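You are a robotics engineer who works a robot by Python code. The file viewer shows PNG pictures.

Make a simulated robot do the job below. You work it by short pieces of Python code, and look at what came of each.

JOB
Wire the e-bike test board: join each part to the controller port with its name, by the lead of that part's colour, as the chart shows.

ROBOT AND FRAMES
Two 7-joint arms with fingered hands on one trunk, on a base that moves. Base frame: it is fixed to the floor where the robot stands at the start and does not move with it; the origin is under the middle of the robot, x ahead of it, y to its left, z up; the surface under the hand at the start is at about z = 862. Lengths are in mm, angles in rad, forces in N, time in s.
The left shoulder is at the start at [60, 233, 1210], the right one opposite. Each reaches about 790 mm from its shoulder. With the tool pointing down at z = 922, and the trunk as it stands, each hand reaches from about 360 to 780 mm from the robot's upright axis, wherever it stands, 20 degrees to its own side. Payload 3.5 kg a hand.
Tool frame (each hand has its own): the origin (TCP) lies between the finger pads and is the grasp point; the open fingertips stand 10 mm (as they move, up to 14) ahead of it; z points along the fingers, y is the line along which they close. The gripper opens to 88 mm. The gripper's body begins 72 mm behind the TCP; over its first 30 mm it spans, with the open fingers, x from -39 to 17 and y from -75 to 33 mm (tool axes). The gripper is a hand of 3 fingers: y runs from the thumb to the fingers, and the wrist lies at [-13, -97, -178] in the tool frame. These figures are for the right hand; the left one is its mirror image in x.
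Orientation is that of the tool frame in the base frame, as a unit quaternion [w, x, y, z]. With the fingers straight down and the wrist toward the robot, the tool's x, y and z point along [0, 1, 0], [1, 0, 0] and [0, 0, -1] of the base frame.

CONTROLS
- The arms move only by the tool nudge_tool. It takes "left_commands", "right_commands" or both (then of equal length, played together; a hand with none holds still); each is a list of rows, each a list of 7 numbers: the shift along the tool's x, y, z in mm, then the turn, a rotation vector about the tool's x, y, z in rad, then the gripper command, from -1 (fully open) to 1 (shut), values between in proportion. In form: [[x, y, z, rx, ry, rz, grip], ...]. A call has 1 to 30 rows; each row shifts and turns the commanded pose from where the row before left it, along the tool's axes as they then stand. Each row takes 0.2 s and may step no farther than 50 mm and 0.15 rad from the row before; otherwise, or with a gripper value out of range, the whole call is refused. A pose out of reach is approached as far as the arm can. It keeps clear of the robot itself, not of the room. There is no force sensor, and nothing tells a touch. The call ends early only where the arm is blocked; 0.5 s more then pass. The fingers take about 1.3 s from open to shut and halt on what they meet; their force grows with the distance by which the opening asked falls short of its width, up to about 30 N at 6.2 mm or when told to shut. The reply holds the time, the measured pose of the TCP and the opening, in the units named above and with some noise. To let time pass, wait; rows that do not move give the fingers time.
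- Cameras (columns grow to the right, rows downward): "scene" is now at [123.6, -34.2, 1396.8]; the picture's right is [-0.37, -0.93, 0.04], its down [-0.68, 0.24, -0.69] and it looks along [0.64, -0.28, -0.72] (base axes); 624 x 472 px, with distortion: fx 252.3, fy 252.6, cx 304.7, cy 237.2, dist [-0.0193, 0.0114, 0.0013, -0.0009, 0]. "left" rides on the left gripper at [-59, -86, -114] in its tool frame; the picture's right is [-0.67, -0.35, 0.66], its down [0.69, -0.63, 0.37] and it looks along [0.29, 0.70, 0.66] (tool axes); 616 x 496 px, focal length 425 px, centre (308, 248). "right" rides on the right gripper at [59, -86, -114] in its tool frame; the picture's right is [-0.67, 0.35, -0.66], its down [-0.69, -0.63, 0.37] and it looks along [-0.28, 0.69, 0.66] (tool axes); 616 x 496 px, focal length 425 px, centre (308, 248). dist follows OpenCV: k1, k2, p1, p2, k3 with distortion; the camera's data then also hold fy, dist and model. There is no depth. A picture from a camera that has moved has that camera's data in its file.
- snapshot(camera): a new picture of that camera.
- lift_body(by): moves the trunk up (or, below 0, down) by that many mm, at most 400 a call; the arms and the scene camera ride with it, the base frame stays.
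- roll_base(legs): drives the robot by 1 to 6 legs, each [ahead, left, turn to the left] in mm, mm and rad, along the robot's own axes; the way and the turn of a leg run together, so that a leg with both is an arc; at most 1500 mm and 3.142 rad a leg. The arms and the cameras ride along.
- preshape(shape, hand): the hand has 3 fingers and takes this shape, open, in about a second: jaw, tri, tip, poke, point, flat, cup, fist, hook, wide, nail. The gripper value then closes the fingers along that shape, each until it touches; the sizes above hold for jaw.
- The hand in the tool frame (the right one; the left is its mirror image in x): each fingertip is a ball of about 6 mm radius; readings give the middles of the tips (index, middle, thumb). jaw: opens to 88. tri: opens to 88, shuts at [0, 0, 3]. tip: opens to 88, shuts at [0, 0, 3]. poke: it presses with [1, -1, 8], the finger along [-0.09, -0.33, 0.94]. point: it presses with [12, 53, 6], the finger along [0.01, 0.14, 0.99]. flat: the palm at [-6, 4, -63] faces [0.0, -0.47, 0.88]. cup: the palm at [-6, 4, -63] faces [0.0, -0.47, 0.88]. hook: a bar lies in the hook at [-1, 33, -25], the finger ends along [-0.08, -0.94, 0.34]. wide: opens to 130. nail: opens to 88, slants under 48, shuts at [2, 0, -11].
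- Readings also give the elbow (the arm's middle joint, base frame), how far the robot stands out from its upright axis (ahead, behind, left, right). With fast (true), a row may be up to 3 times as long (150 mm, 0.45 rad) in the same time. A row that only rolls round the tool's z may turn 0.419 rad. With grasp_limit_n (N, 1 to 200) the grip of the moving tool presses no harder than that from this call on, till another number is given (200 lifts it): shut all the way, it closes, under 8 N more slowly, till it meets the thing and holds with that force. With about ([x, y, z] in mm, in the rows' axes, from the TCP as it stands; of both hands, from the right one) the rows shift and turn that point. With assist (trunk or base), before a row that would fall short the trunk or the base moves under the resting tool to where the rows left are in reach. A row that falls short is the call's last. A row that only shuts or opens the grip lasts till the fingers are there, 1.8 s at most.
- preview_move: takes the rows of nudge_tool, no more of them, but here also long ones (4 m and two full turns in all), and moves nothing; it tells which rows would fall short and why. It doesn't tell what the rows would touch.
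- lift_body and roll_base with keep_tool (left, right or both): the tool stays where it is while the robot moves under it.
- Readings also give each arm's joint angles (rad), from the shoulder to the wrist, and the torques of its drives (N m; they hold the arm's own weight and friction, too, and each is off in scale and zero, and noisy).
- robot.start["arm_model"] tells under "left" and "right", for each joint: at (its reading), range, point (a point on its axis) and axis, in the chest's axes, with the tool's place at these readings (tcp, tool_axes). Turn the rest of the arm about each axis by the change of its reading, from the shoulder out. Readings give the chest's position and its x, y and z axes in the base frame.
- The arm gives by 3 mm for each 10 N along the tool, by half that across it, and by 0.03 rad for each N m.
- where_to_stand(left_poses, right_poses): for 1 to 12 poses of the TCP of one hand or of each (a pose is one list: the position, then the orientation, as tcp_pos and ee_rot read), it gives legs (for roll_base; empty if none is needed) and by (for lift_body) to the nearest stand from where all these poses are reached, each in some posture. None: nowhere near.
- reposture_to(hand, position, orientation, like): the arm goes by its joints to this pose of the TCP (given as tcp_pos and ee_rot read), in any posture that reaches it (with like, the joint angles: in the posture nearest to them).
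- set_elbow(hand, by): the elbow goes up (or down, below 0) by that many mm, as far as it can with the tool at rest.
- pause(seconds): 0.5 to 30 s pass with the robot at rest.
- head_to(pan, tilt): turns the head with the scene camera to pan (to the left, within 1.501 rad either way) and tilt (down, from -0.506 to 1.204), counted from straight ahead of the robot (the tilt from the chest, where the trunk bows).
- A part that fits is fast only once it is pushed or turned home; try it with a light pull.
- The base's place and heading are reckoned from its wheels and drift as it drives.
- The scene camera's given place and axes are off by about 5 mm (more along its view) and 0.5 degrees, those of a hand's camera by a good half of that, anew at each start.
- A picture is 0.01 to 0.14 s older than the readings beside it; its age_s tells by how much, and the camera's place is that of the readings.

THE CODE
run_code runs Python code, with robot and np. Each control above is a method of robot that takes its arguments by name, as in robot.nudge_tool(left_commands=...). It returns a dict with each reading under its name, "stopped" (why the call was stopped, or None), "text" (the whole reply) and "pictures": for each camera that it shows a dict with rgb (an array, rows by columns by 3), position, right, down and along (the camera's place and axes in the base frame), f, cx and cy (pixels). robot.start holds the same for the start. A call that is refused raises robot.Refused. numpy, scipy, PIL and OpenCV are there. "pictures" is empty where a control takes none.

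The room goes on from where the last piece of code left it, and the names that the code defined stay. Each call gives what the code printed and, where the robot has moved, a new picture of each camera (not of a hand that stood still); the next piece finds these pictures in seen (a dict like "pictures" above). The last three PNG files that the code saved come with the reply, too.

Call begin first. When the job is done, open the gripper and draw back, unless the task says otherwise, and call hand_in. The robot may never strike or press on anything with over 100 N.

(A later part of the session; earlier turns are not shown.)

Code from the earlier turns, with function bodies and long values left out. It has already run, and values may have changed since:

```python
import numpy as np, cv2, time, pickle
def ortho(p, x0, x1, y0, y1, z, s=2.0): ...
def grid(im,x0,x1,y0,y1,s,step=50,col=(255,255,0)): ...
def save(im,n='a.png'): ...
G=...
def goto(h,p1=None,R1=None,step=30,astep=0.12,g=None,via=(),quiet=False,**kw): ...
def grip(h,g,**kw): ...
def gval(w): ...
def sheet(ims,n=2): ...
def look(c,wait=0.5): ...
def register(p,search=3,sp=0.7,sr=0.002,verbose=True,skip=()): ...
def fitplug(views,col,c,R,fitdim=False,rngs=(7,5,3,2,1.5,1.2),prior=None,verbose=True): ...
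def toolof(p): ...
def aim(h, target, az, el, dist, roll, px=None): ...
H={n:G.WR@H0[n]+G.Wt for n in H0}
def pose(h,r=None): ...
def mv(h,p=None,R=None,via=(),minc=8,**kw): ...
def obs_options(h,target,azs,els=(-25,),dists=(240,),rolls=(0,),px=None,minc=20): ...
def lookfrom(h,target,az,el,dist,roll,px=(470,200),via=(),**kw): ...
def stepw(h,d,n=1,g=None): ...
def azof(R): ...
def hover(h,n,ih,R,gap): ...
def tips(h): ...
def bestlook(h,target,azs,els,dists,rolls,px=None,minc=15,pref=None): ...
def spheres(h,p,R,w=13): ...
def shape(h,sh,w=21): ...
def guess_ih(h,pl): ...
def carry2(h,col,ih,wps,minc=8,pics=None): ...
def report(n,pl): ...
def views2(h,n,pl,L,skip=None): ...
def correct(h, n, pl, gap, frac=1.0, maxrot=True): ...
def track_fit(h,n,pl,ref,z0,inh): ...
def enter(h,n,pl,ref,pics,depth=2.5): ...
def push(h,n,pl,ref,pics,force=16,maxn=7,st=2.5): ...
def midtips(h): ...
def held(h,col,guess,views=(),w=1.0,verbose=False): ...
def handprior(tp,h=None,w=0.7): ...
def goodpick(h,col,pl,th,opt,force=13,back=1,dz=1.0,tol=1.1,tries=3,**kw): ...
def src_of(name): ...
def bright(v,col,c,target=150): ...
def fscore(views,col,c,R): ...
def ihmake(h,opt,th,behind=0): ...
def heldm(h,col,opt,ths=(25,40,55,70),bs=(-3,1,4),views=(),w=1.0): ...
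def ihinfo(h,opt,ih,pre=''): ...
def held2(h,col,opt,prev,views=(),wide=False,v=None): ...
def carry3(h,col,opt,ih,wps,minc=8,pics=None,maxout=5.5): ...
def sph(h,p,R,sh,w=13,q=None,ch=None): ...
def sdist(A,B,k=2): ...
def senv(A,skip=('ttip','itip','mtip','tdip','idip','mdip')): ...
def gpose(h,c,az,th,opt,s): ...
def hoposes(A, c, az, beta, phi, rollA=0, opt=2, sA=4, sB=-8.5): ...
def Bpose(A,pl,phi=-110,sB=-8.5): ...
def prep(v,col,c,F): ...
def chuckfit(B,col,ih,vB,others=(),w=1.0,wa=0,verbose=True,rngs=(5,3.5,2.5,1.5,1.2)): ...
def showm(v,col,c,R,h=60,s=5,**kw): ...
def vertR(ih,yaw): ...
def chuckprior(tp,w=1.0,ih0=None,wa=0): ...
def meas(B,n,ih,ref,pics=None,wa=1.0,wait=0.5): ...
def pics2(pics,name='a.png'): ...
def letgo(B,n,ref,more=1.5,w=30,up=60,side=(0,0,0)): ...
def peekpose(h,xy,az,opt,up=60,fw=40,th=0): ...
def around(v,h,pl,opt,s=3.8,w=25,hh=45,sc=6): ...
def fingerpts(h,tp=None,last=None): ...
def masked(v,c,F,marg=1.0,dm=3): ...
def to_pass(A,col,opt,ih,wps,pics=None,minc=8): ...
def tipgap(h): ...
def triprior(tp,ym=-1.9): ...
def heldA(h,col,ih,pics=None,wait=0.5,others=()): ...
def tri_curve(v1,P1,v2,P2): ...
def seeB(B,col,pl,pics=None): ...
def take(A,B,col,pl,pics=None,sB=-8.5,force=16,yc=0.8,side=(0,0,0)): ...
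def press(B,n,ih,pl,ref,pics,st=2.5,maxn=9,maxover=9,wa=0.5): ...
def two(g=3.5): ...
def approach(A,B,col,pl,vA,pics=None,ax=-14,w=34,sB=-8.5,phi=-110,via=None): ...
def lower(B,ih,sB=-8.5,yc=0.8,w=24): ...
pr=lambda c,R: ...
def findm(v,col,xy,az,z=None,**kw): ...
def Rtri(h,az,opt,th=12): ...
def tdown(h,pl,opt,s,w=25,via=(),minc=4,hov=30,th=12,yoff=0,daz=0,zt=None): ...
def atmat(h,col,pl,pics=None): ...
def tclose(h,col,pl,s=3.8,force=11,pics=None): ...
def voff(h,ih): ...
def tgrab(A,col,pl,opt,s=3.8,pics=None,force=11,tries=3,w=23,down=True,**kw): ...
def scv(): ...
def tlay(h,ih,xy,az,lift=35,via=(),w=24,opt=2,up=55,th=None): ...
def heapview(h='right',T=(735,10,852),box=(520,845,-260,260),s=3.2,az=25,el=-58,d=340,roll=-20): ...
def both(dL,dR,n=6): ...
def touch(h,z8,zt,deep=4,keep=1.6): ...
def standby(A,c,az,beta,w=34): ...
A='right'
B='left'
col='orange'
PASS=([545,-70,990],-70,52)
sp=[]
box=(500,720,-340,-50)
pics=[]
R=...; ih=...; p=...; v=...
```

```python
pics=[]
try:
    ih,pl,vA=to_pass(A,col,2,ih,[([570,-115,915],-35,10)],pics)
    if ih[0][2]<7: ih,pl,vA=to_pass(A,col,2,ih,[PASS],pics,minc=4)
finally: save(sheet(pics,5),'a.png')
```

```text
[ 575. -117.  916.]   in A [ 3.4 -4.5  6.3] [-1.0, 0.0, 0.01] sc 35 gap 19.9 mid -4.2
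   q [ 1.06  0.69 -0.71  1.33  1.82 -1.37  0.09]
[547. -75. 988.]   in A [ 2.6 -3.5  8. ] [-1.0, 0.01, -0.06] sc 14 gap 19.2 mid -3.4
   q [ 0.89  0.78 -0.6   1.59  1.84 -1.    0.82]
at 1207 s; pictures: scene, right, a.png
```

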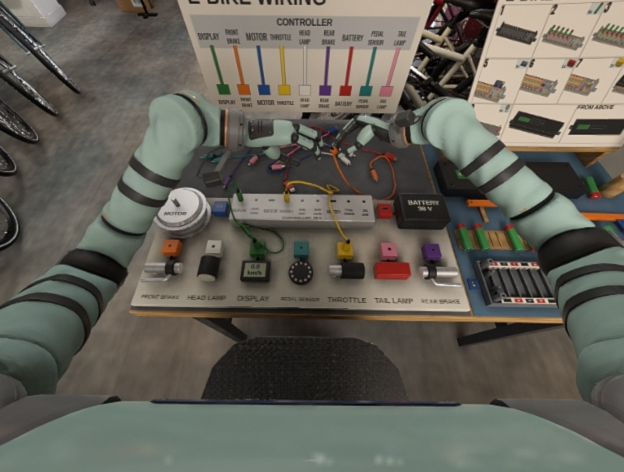

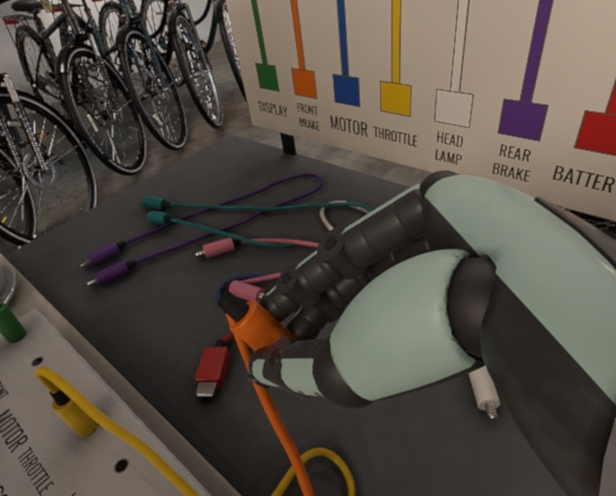

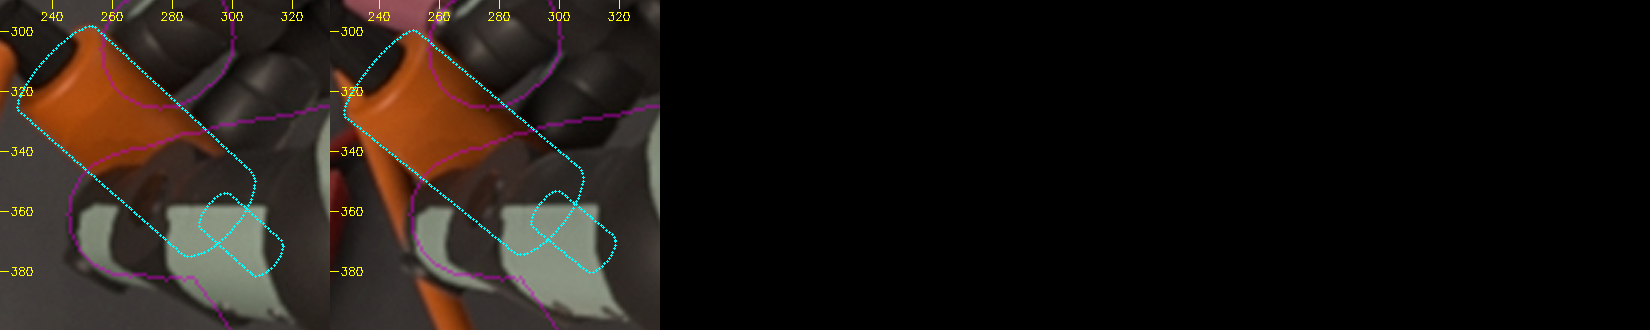

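```python
code='''
def above(A,B,col,pl,vA,pics=None,phi=-110,off=(-6,0,-34)):
    m=1 if B=='right' else -1; pB,RB=Bpose(A,pl,phi); o=np.array(off,float)*[-m,1,1]
    mv(B,pB+RB@o,RB,via=[(pB+RB@[35*m,0,-42],RB)],minc=5,quiet=True)
    vB=register(look(B),verbose=False); tb=toolof(vB); F=[fingerpts(B,tb),fingerpts(A,toolof(vA))]; c0,R0=pl
    V=[vA,prep(vB,col,c0,F)]; pr=lambda c,R:np.r_[(c-c0)*0.2,(R[:,2]-R0[:,2])*25,(R[:,0]-R0[:,0])*15]
    q=fitplug(V,col,c0,R0,prior=pr,verbose=False,rngs=(8,5,3,2,1.5)); ih=(tb[1].T@(q[0]-tb[0]),tb[1].T@q[1]); tp=toolof(vA)
    print('   in B',ih[0].round(1),ih[1][:,2].round(2).tolist(),'in A',(tp[1].T@(q[0]-tp[0])).round(1),'sc',[round(fscore([x],col,*q)) for x in V],np.round(tipgap(A),1))
    G.V=V
    return ih,q
'''
open('lib67.py','w').write(code); exec(code)
tp=toolof(vA); pl=(tp[0]+tp[1]@[3.5,-5.0,5.6],pl[1])
ihB,pl=above(A,B,col,pl,vA)
save(sheet([showm(x,col,*pl,h=80,s=5) for x in G.V]),'a.png')
```

```text
in B [ 5.7  0.5 45.6] [0.0, -0.03, 1.0] in A [ 3.3 -4.6  6.2] sc [14, 33] [19.2 -3.4]
at 1208 s; pictures: scene, left, a.png
```

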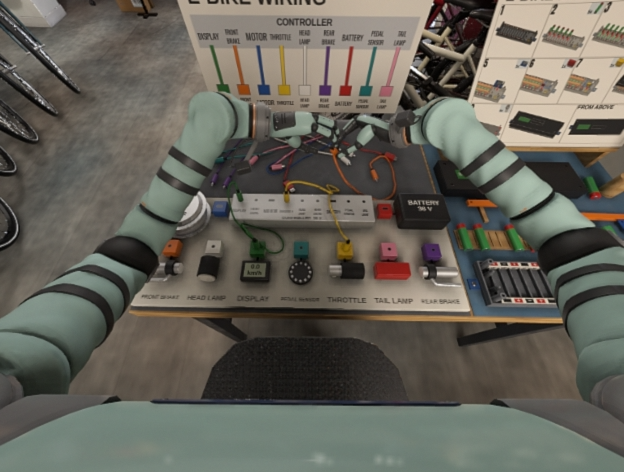

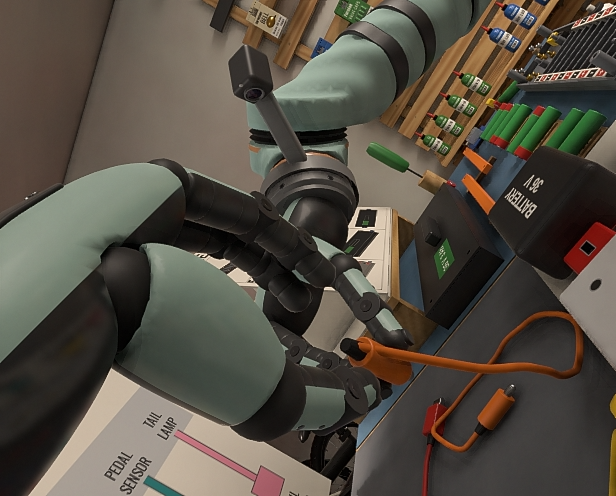

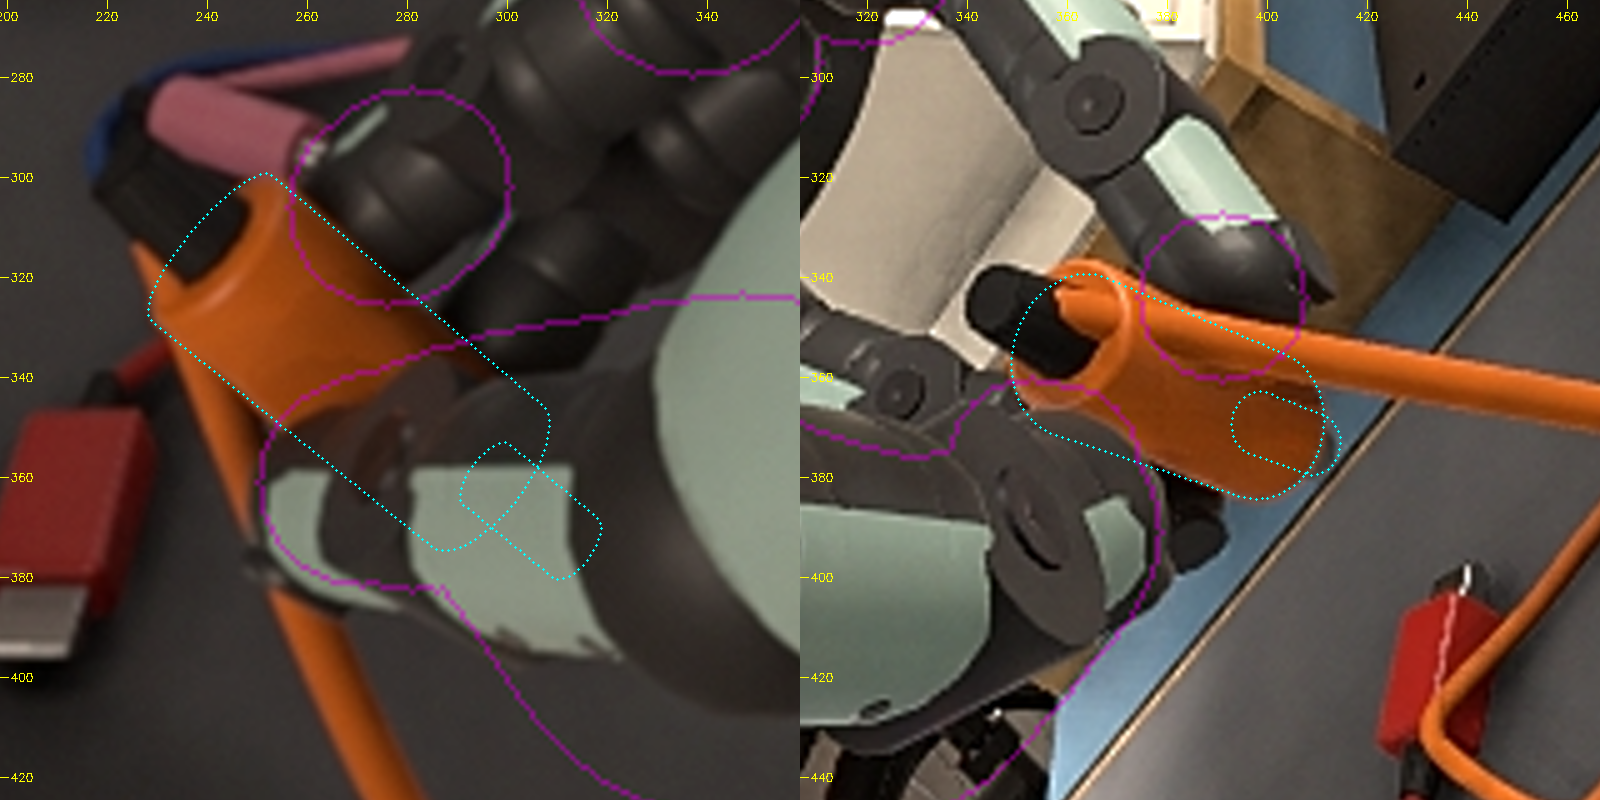

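```python
pics=[]
try:
    lower(B,ihB,w=25); ihB,pl=take(A,B,col,pl,pics,force=14)
finally: save(sheet(pics,5),'a.png')
```

```text
seen in B [-2.7 -0.5 10.6] [0.05, -0.08, 1.0] sc 26
   seen in B [ 0.3  1.7 11.9] [0.02, -0.06, 1.0] sc 26
   seen in B [-0.   0.9 11.3] [0.01, -0.06, 1.0] sc 28
width 6.1 [[-6.8, 7.5, 2.6], [9.0, 10.3, 2.9], [-1.1, -8.0, 2.1]]
orange c [540.41 -73.48 987.43] axis [0.267, -0.567, -0.779] az -64.8 n [(11, 134), (53, 133)] mad 0.19 
   in B [ 0.63  1.21 11.94] [0.022, -0.056, 0.998] w 6.1
w 6.1 i [-6.8  7.5  2.6] m [ 9.  10.3  2.9] t [-1.1 -8.   2.1]
at 1221 s; pictures: scene, right, left, a.png
```

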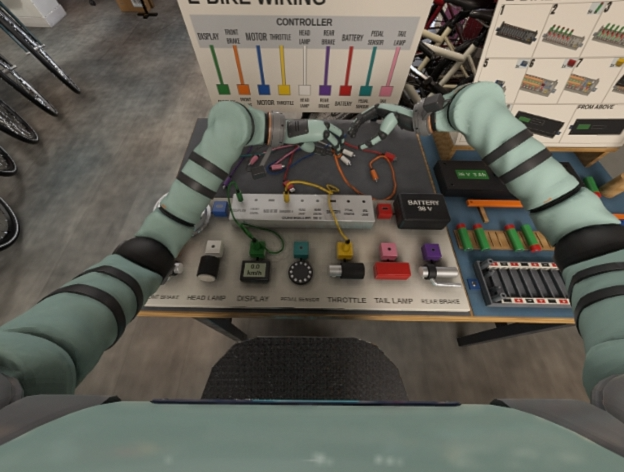

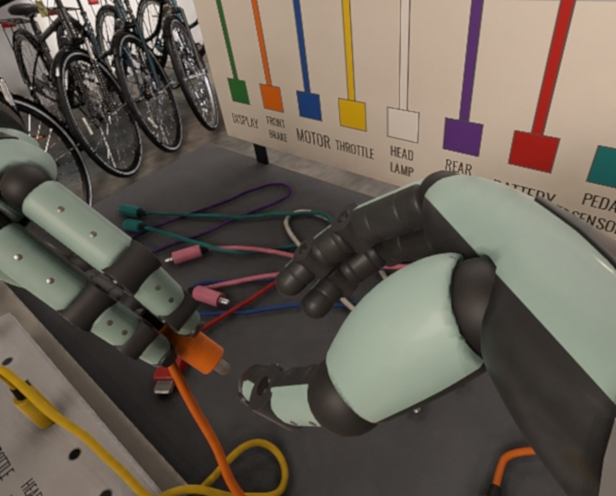

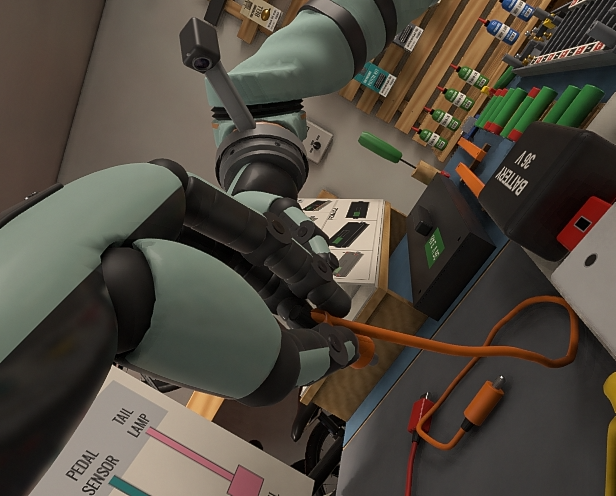

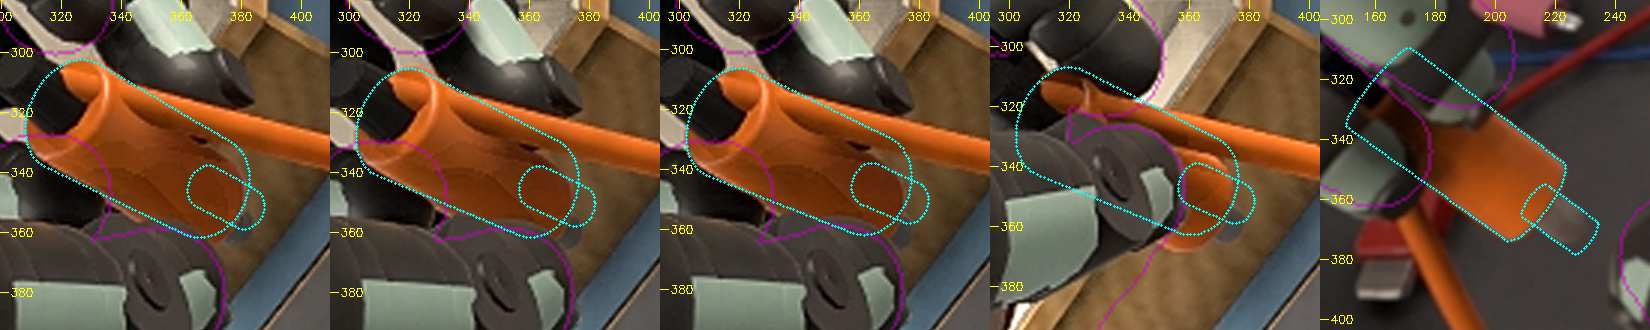

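```python
import inspect
print(pose('left'),pose('right'),ihB)
```

```text
(array([537.52, -64.49, 994.6 ]), array([[ 0.97, -0.08,  0.24],
       [ 0.09, -0.78, -0.61],
       [ 0.24,  0.62, -0.75]])) (array([ 561.71, -115.98, 1005.2 ]), array([[-0.21,  0.94, -0.27],
       [ 0.58,  0.34,  0.74],
       [ 0.79,  0.  , -0.62]])) (array([ 0.63,  1.21, 11.94]), array([[ 0.94,  0.35,  0.02],
       [-0.35,  0.94, -0.06],
       [-0.04,  0.04,  1.  ]]))
at 1221 s; pictures: none, as the robot has not moved
```

```python
import glob,re,os
print(os.getcwd())
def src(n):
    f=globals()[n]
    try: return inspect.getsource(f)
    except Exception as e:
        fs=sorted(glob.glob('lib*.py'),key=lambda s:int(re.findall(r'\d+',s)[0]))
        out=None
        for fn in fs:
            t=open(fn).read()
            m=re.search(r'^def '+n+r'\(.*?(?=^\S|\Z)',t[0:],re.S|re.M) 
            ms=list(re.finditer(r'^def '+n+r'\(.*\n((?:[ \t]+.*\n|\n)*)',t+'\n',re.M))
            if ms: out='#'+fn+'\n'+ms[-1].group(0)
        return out
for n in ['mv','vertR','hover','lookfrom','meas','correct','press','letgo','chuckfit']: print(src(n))
```

```text
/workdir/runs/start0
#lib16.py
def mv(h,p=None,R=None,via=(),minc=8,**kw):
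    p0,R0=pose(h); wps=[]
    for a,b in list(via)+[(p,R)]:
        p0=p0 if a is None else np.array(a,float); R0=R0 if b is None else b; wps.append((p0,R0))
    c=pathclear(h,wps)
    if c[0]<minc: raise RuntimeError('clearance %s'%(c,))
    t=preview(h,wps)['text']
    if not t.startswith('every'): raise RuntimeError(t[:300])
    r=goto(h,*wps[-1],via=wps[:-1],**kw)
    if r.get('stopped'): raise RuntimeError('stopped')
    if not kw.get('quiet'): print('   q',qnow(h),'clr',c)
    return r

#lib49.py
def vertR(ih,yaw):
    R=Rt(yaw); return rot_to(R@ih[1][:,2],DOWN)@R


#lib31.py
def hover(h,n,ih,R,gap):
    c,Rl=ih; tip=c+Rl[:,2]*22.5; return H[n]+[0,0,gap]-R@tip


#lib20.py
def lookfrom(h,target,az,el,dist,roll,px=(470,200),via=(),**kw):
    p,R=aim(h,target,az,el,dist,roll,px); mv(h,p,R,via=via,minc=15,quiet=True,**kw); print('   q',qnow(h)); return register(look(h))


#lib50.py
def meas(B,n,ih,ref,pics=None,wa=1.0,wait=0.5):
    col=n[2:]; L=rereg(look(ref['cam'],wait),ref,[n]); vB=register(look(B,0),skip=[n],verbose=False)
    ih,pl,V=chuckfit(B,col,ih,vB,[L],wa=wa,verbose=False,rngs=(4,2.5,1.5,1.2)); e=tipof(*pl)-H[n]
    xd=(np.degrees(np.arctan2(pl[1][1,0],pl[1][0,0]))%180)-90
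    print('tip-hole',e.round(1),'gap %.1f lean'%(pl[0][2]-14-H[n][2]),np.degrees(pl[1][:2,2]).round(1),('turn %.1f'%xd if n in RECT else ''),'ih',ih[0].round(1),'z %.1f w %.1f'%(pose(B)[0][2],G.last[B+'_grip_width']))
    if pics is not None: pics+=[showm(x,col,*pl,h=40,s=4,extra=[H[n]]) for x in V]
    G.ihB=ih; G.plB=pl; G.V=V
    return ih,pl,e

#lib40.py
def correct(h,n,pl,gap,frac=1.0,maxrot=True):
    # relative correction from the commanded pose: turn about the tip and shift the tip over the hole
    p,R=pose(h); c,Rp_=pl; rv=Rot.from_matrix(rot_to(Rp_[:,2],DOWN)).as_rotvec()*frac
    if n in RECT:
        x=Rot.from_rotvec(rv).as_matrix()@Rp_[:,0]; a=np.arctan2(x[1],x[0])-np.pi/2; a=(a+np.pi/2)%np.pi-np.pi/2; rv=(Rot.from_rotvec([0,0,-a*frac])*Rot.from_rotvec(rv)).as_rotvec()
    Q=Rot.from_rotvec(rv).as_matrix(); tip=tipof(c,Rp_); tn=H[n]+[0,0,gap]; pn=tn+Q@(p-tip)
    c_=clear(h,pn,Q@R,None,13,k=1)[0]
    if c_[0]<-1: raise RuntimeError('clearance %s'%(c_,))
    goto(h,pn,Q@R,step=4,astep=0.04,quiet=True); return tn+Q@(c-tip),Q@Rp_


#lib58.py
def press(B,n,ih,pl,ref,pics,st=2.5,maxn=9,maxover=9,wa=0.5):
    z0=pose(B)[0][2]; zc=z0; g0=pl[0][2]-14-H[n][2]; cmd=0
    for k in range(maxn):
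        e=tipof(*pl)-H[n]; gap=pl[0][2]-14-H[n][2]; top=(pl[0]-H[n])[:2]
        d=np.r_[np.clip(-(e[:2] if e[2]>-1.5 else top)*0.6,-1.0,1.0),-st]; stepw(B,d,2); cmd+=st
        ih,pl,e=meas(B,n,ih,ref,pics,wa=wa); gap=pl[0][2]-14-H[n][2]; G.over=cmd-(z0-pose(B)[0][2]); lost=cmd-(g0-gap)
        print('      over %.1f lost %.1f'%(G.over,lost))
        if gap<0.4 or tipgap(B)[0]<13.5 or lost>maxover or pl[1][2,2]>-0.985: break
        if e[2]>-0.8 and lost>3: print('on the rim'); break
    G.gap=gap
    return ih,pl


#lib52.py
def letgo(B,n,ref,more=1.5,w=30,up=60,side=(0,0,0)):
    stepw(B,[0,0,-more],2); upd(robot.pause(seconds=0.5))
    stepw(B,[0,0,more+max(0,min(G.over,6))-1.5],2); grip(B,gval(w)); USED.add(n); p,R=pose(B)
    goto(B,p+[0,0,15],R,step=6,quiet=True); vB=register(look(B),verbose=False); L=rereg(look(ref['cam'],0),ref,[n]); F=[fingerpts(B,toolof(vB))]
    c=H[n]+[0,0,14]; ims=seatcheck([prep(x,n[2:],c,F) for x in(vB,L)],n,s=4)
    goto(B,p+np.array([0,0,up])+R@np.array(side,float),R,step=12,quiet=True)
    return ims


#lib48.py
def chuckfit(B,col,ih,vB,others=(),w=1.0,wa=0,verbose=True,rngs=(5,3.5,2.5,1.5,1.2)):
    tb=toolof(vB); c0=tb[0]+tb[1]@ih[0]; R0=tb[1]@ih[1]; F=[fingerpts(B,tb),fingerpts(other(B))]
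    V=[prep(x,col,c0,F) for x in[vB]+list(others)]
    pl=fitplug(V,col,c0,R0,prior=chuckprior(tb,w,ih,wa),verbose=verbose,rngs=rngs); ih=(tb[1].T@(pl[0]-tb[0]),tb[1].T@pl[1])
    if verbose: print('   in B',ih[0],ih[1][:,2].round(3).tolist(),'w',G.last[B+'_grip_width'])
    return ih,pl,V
at 1221 s; pictures: none, as the robot has not moved
```

```python
pics=[]
A='right';B='left';col='orange';n='c_orange'
pA,RA=pose(A); mv(A,pA+[0,-60,30],RA,quiet=True)
R=vertR(ihB,-50); p=hover(B,n,ihB,R,70)
mv(B,p,R,via=[([520,0,1000],R)],step=15,astep=0.08)
print(tipgap(B),tips(B))
vB=register(look(B),verbose=False)
ih2,pl2,V=chuckfit(B,col,ihB,vB,wa=0.05)
save(sheet([showm(V[0],col,*pl2,h=60,s=5),scv()]),'a.png')
```

```text
left at [478.39 109.81 999.2 ] err [-0.11  0.38 -1.24] ang 0.008 w 5.9
   q [ 0.88  0.84 -0.49  2.01  1.65 -1.6   0.62] clr (39.7, 'arm3', 'parts')
(np.float64(15.8), np.float64(1.0)) w 5.9 i [-6.8  7.5  2.6] m [ 9.  10.3  2.9] t [-0.4 -6.9  2.3]
orange c [480.52 108.96 986.51] axis [0.131, 0.046, -0.99] az 19.4 n [(35, 125)] mad 0.11 
   in B [ 1.64  1.56 13.65] [0.156, -0.01, 0.988] w 5.8
at 1227 s; pictures: scene, right, left, a.png
```

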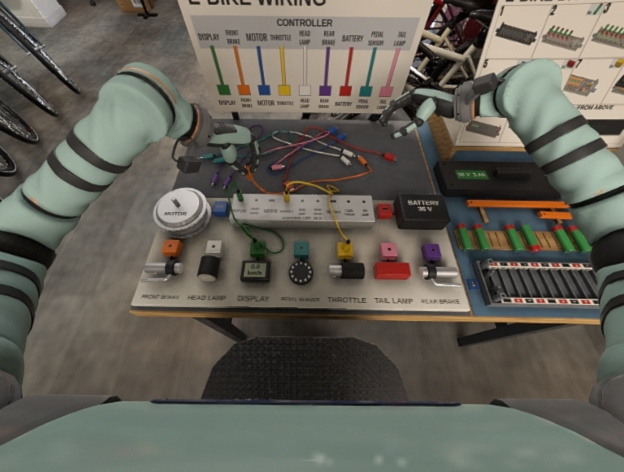

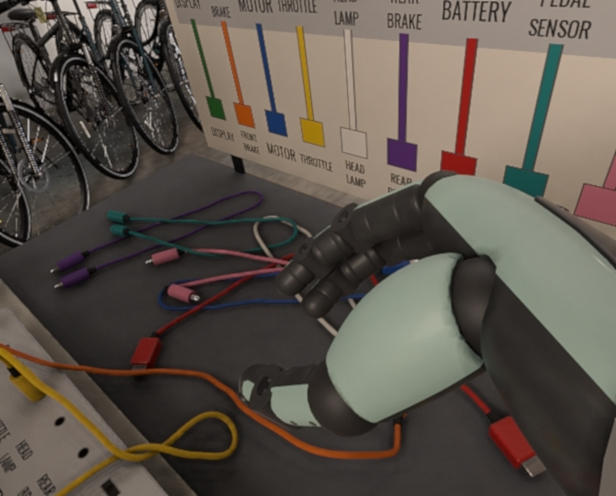

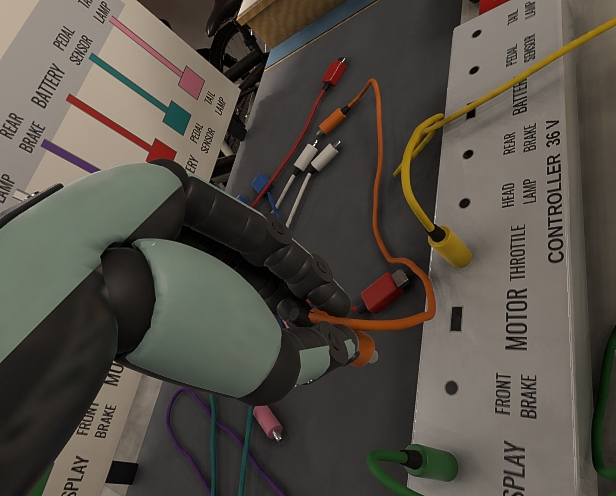

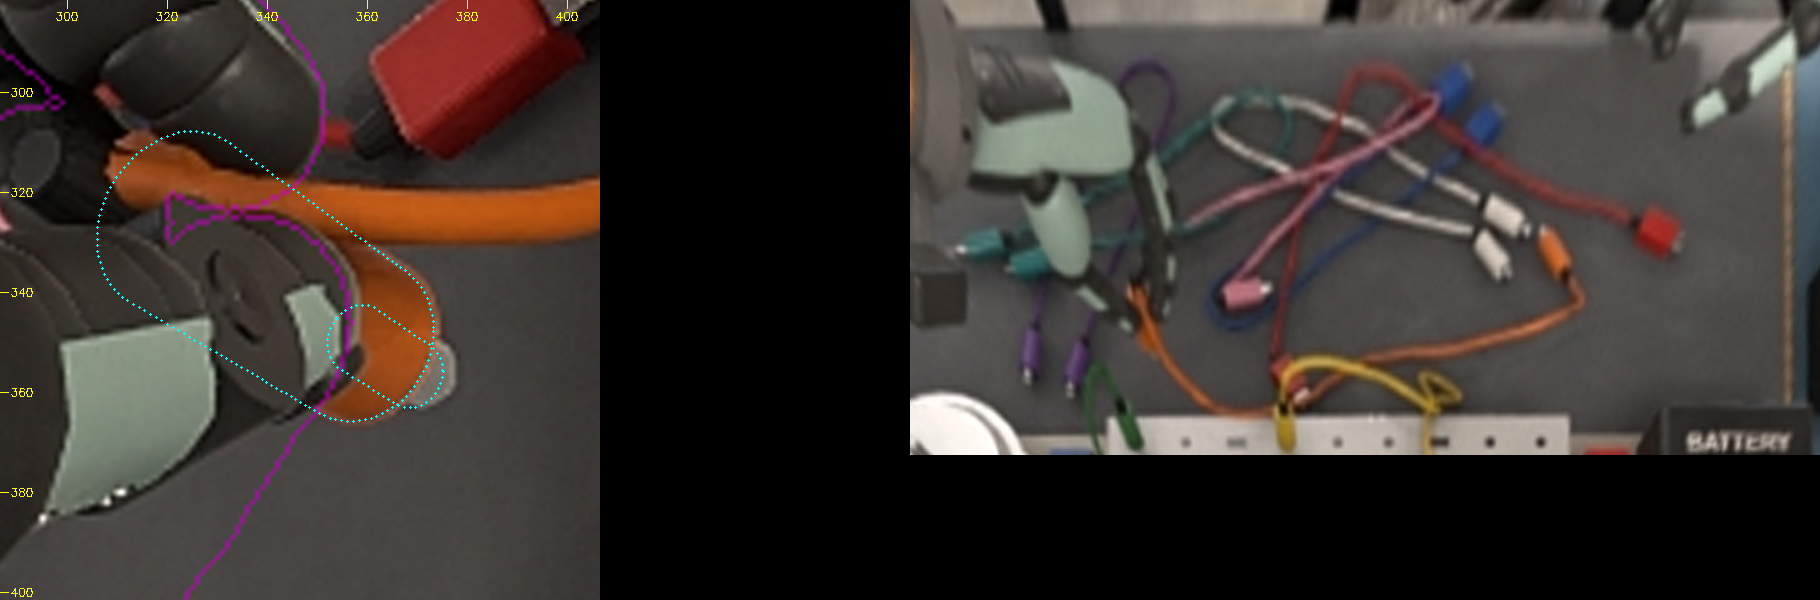

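```python
pics=[]
ihB=ih2
R=vertR(ihB,-50); mv(B,hover(B,n,ihB,R,22),R,step=12,astep=0.06,minc=2)
o=obs_options(A,H[n]+[0,0,8],[55,62,70,78,86,95],[-26,-32],[230,260],[-40,-25,-10],px=(146,200),minc=15)
for c in sorted(o,key=lambda c:c[0])[:25]: print(round(c[0],2),c[1:5],c[7])
```

```text
left at [480.29 109.15 955.3 ] err [ 1.   -0.72  0.99] ang 0.003 w 5.8
   q [ 0.82  0.8  -0.52  1.89  1.69 -1.55  0.54] clr (24.6, 'ttip', 'rel_c_green')
0.0 (95, -32, 230, -40) (44.5, 'ipip', 'left_mpip')
0.0 (95, -32, 260, -40) (65.6, 'itip', 'rel_c_yellow')
0.0 (95, -32, 260, -25) (62.2, 'itip', 'plug_c_yellow')
0.06 (95, -32, 230, -25) (52.6, 'ttip', 'ctrl')
0.07 (95, -32, 260, -10) (48.9, 'ttip', 'ctrl')
0.19 (95, -26, 260, -40) (63.3, 'itip', 'rel_c_yellow')
0.2 (86, -32, 260, -40) (55.5, 'itip', 'rel_c_yellow')
0.2 (95, -32, 230, -10) (38.6, 'ttip', 'ctrl')
0.23 (86, -32, 260, -25) (51.2, 'ttip', 'ctrl')
0.24 (86, -32, 230, -40) (45.5, 'ipip', 'left_ipip')
0.28 (95, -26, 230, -40) (51.6, 'ipip', 'left_mpip')
0.29 (86, -32, 230, -25) (40.5, 'ttip', 'ctrl')
0.29 (95, -26, 260, -25) (56.3, 'ttip', 'ctrl')
0.29 (86, -32, 260, -10) (35.3, 'ttip', 'ctrl')
0.31 (78, -32, 260, -40) (47.7, 'itip', 'rel_c_yellow')
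0.32 (62, -32, 260, -40) (38.7, 'itip', 'rel_c_yellow')
0.32 (70, -32, 260, -40) (41.8, 'itip', 'rel_c_yellow')
0.36 (78, -32, 260, -25) (43.0, 'ttip', 'ctrl')
0.36 (78, -32, 230, -40) (38.5, 'itip', 'rel_c_yellow')
0.38 (70, -32, 260, -25) (38.4, 'itip', 'rel_c_yellow')
0.39 (62, -32, 230, -40) (20.2, 'itip', 'rel_c_yellow')
0.39 (70, -32, 230, -40) (28.8, 'itip', 'rel_c_yellow')
0.39 (62, -32, 260, -25) (36.2, 'itip', 'rel_c_yellow')
0.4 (86, -32, 230, -10) (24.7, 'ttip', 'ctrl')
0.41 (95, -26, 230, -25) (48.1, 'ttip', 'ctrl')
at 1228 s; pictures: scene, left
```

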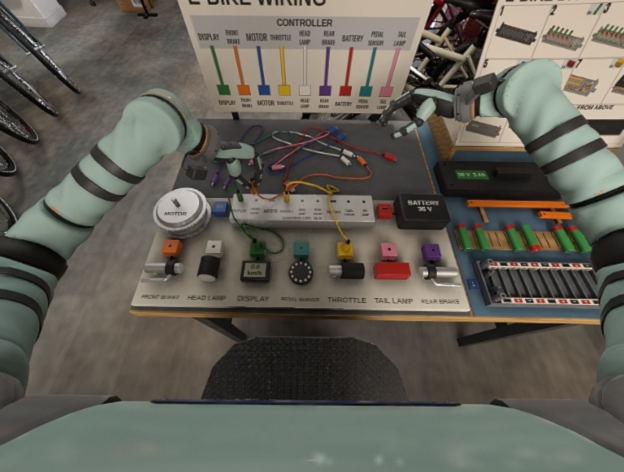

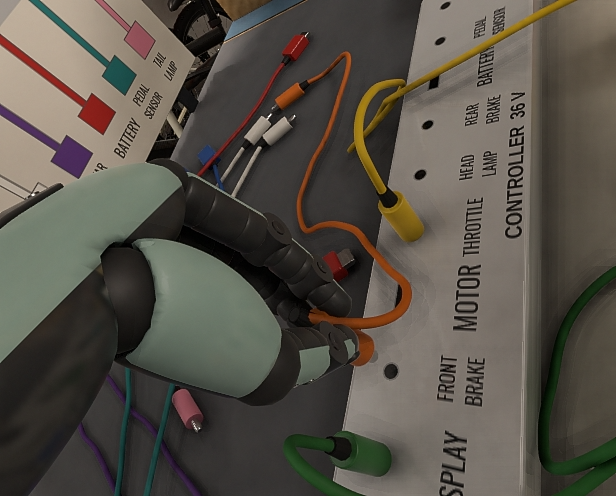

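```python
pics=[]
ref=lookfrom(A,H[n]+[0,0,8],72,-32,250,-35,px=(146,200))
ihB,pl,e=meas(B,n,ihB,ref,pics,wa=0.1)
pics2(pics)
```

```text
q [ 0.87  0.58 -0.64  1.71  1.53 -1.07  0.09]
right reg 4 rms 0.17 d [ 0.16 -0.63 -1.36] [ 0.91 -0.41  0.74]
tip-hole [-3.9  2.2 24.2] gap 32.4 lean [-9.8  1. ]  ih [ 2.3  2.1 12.5] z 954.6 w 5.8
at 1232 s; pictures: scene, right, a.png
```

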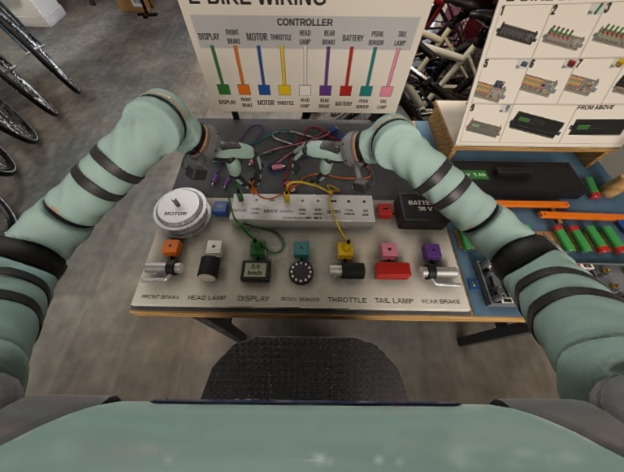

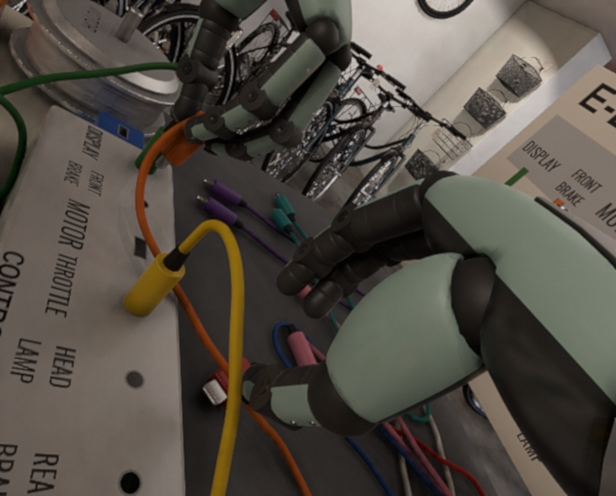

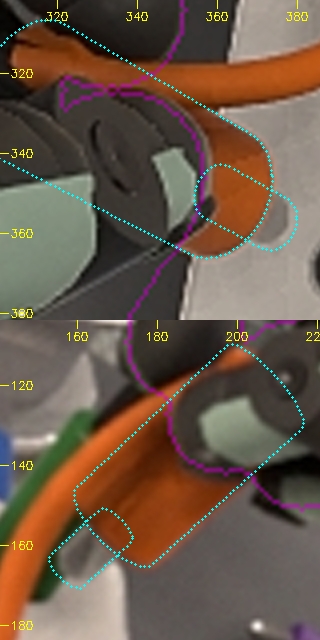

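```python
pics=[]
o=obs_options(A,H[n]+[0,0,8],[100,108,116,124],[-26,-32],[230,250],[-40,-25,-10],px=(146,200),minc=15)
for c in sorted(o,key=lambda c:c[0])[:25]: print(round(c[0],2),c[1:5],c[7])
```

```text
0.21 (100, -32, 250, -40) (60.2, 'ipip', 'left_mpip')
0.29 (100, -32, 230, -40) (44.8, 'ipip', 'left_mpip')
0.38 (100, -32, 250, -25) (64.8, 'itip', 'plug_c_yellow')
0.4 (100, -26, 250, -40) (66.5, 'itip', 'rel_c_yellow')
0.43 (100, -26, 230, -40) (51.8, 'ipip', 'left_mpip')
0.43 (100, -32, 250, -10) (53.5, 'ttip', 'ctrl')
0.47 (100, -32, 230, -25) (57.2, 'ipip', 'left_mpip')
0.53 (100, -32, 230, -10) (46.3, 'ttip', 'ctrl')
0.7 (100, -26, 250, -25) (61.6, 'ttip', 'ctrl')
0.73 (100, -26, 230, -25) (55.4, 'ttip', 'ctrl')
0.93 (100, -26, 250, -10) (48.7, 'ttip', 'ctrl')
1.1 (100, -26, 230, -10) (43.6, 'ttip', 'ctrl')
2.26 (108, -32, 250, -40) (58.5, 'ipip', 'left_mpip')
2.42 (108, -32, 230, -40) (43.5, 'ipip', 'left_mpip')
at 1232 s; pictures: none, as the robot has not moved
```

```python
pics=[]
ref=lookfrom(A,H[n]+[0,0,8],102,-32,240,-38,px=(146,200))
ihB,pl,e=meas(B,n,ihB,ref,pics,wa=0.1)
pics2(pics)
```

```text
q [ 1.25  0.28 -0.59  0.82  2.23 -1.57 -0.72]
right reg 4 rms 0.09 d [0.99 0.02 0.22] [1.32 0.16 0.89]
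tip-hole [-3.   1.9 24.1] gap 32.4 lean [-8.3 -0.4]  ih [ 2.1  1.6 12.2] z 953.4 w 5.8
at 1234 s; pictures: scene, right, a.png
```

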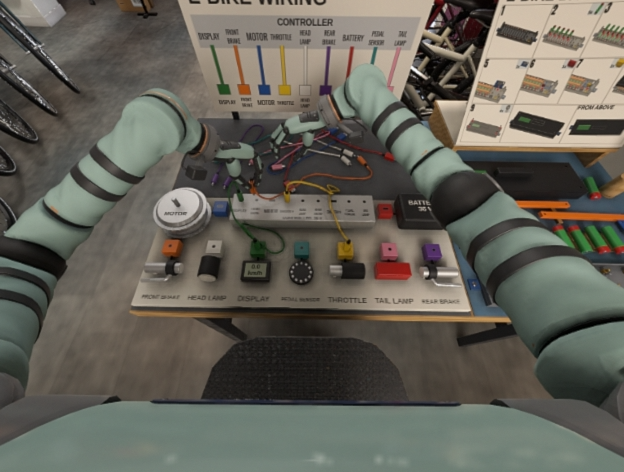

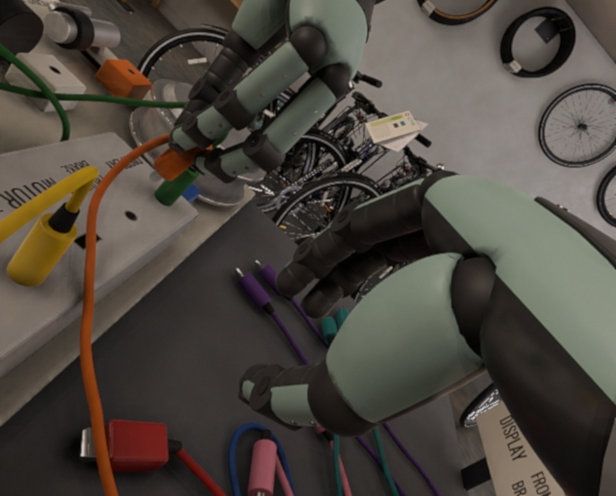

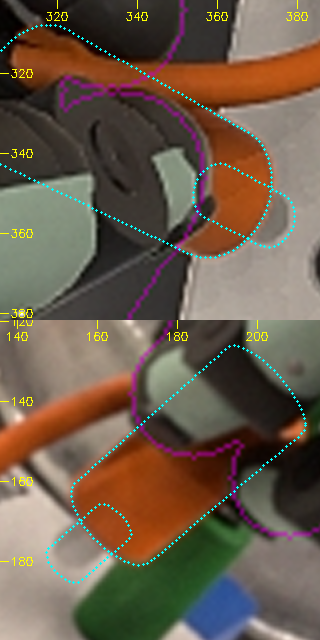

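```python
pics=[]
correct(B,n,pl,9,frac=0.8)
ihB,pl,e=meas(B,n,ihB,ref,pics,wa=0.2)
correct(B,n,pl,5,frac=0.6)
ihB,pl,e=meas(B,n,ihB,ref,pics,wa=0.2)
pics2(pics)
```

```text
tip-hole [-1.  -0.9 10.4] gap 18.9 lean [-1.5 -1.6]  ih [ 2.5  2.  11.1] z 940.8 w 5.8
tip-hole [0.6 0.2 4.3] gap 12.8 lean [0.7 0.7]  ih [ 1.3  0.9 10.9] z 933.6 w 5.8
at 1238 s; pictures: scene, left, a.png
```

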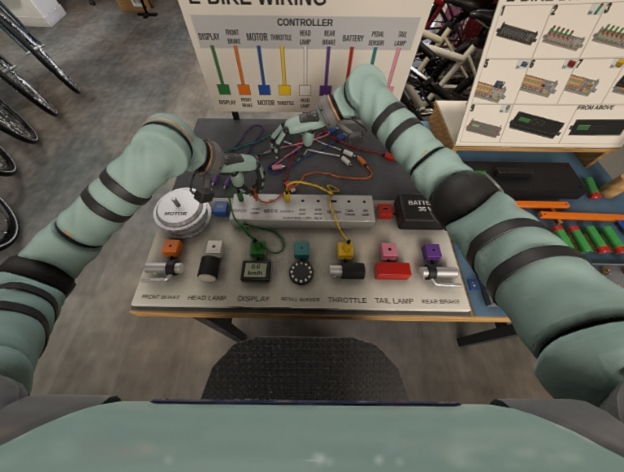

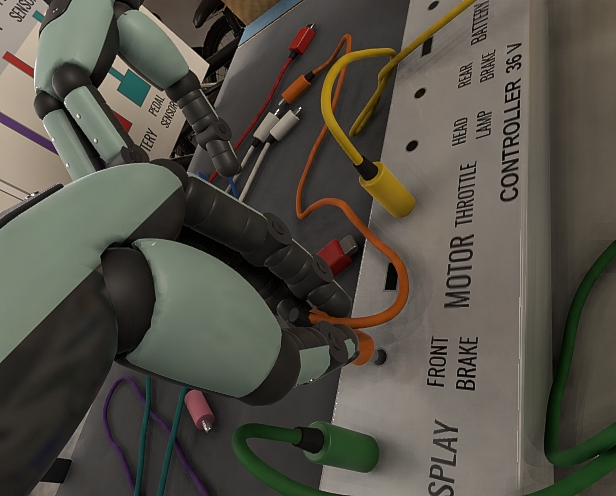

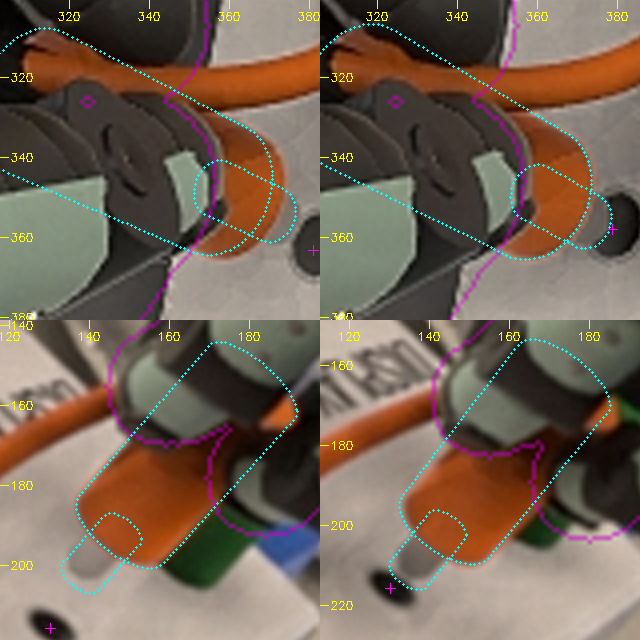

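```python
pics=[]
stepw(B,[-e[0],-e[1],2.2-e[2]],2)
ihB,pl,e=meas(B,n,ihB,ref,pics,wa=0.3)
ihB,pl=press(B,n,ihB,pl,ref,pics,wa=0.5)
pics2(pics)
```

```text
tip-hole [ 0.  -0.5  2. ] gap 10.5 lean [0.2 1. ]  ih [ 1.2  0.9 10.6] z 931.4 w 5.8
tip-hole [ 0.4 -0.4  0.4] gap 8.9 lean [1.3 0.6]  ih [ 1.8  1.5 10.9] z 929.5 w 5.9
      over 0.6 lost 0.9
tip-hole [ 0.2 -0.3 -1.4] gap 7.1 lean [2.2 1.3]  ih [ 1.8  1.6 10.3] z 927.0 w 6.2
      over 0.6 lost 1.5
tip-hole [ 0.4 -0.2 -2.5] gap 5.9 lean [2.8 2.8]  ih [1.7 1.4 9.9] z 926.4 w 6.2
      over 2.5 lost 2.9
tip-hole [ 0.4  0.1 -3.5] gap 5.0 lean [2.8 1.6]  ih [1.4 2.  9.9] z 926.0 w 6.3
      over 4.6 lost 4.5
tip-hole [ 0.4  0.3 -4.5] gap 4.0 lean [1.9 1. ]  ih [1.3 2.2 9.8] z 922.5 w 6.6
      over 3.6 lost 6.0
tip-hole [ 0.2  0.6 -8.3] gap 0.2 lean [0.6 1.5]  ih [ 1.   1.9 10. ] z 919.9 w 6.6
      over 3.5 lost 4.7
at 1246 s; pictures: scene, left, a.png
```

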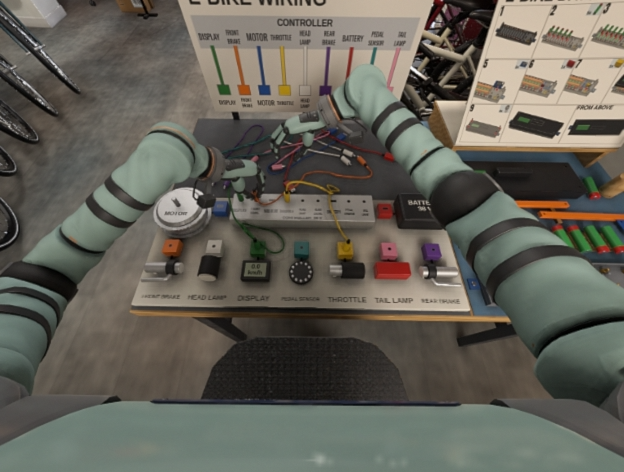

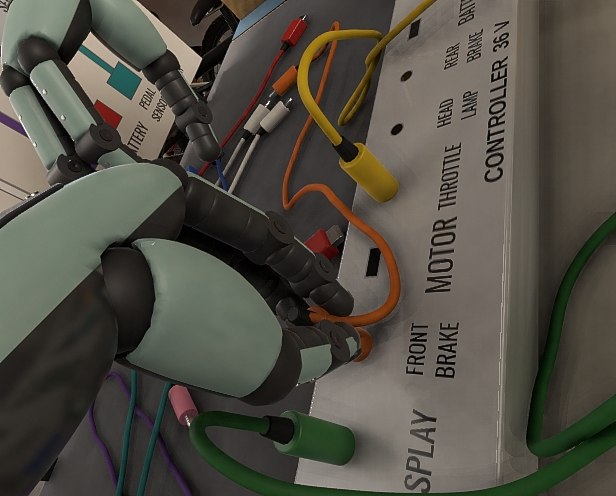

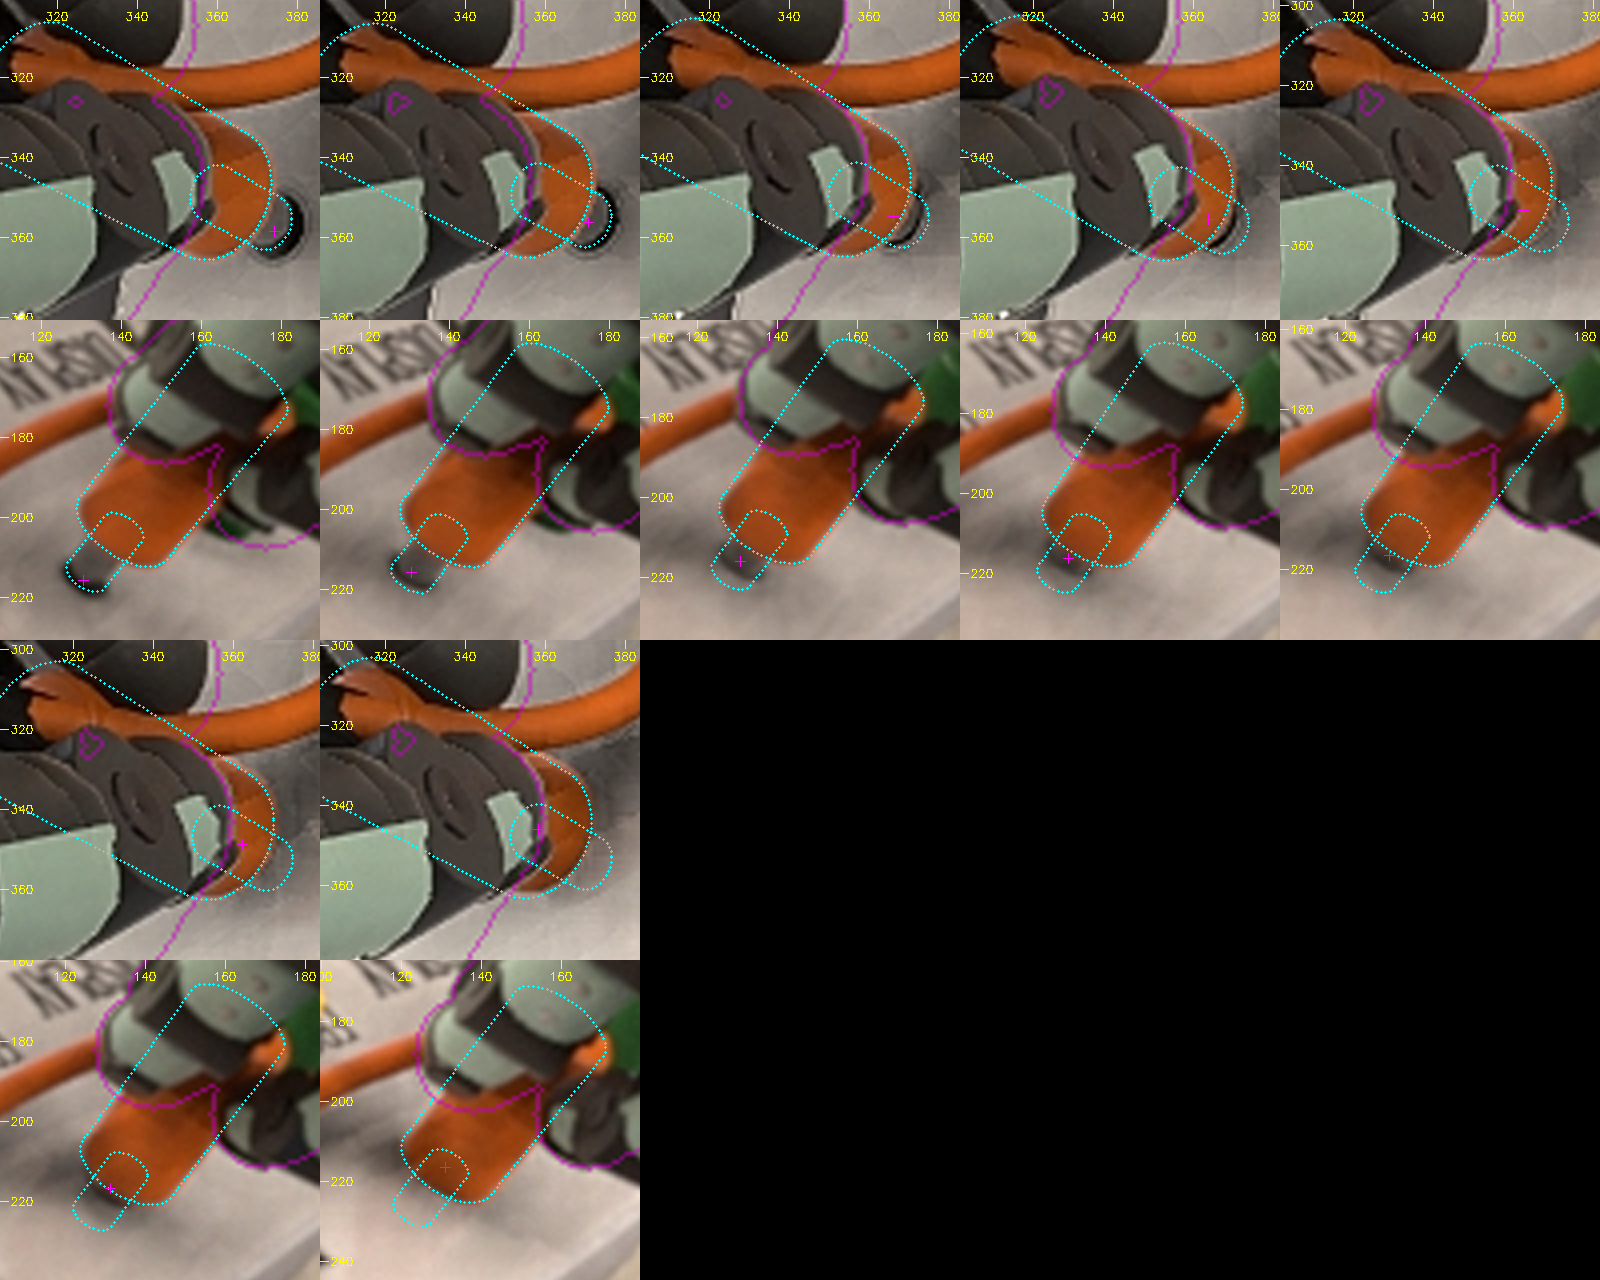

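```python
ims=letgo(B,n,ref,side=(-20,0,0))
save(sheet(ims+[scv()],3),'a.png')
```

```text
orange c [480.04 108.35 909.9 ] axis [-0.0, -0.002, -1.0] az -97.7 n [(101, 125), (51, 104)] mad 0.54 
c_orange seat gap -0.19
at 1252 s; pictures: scene, left
```

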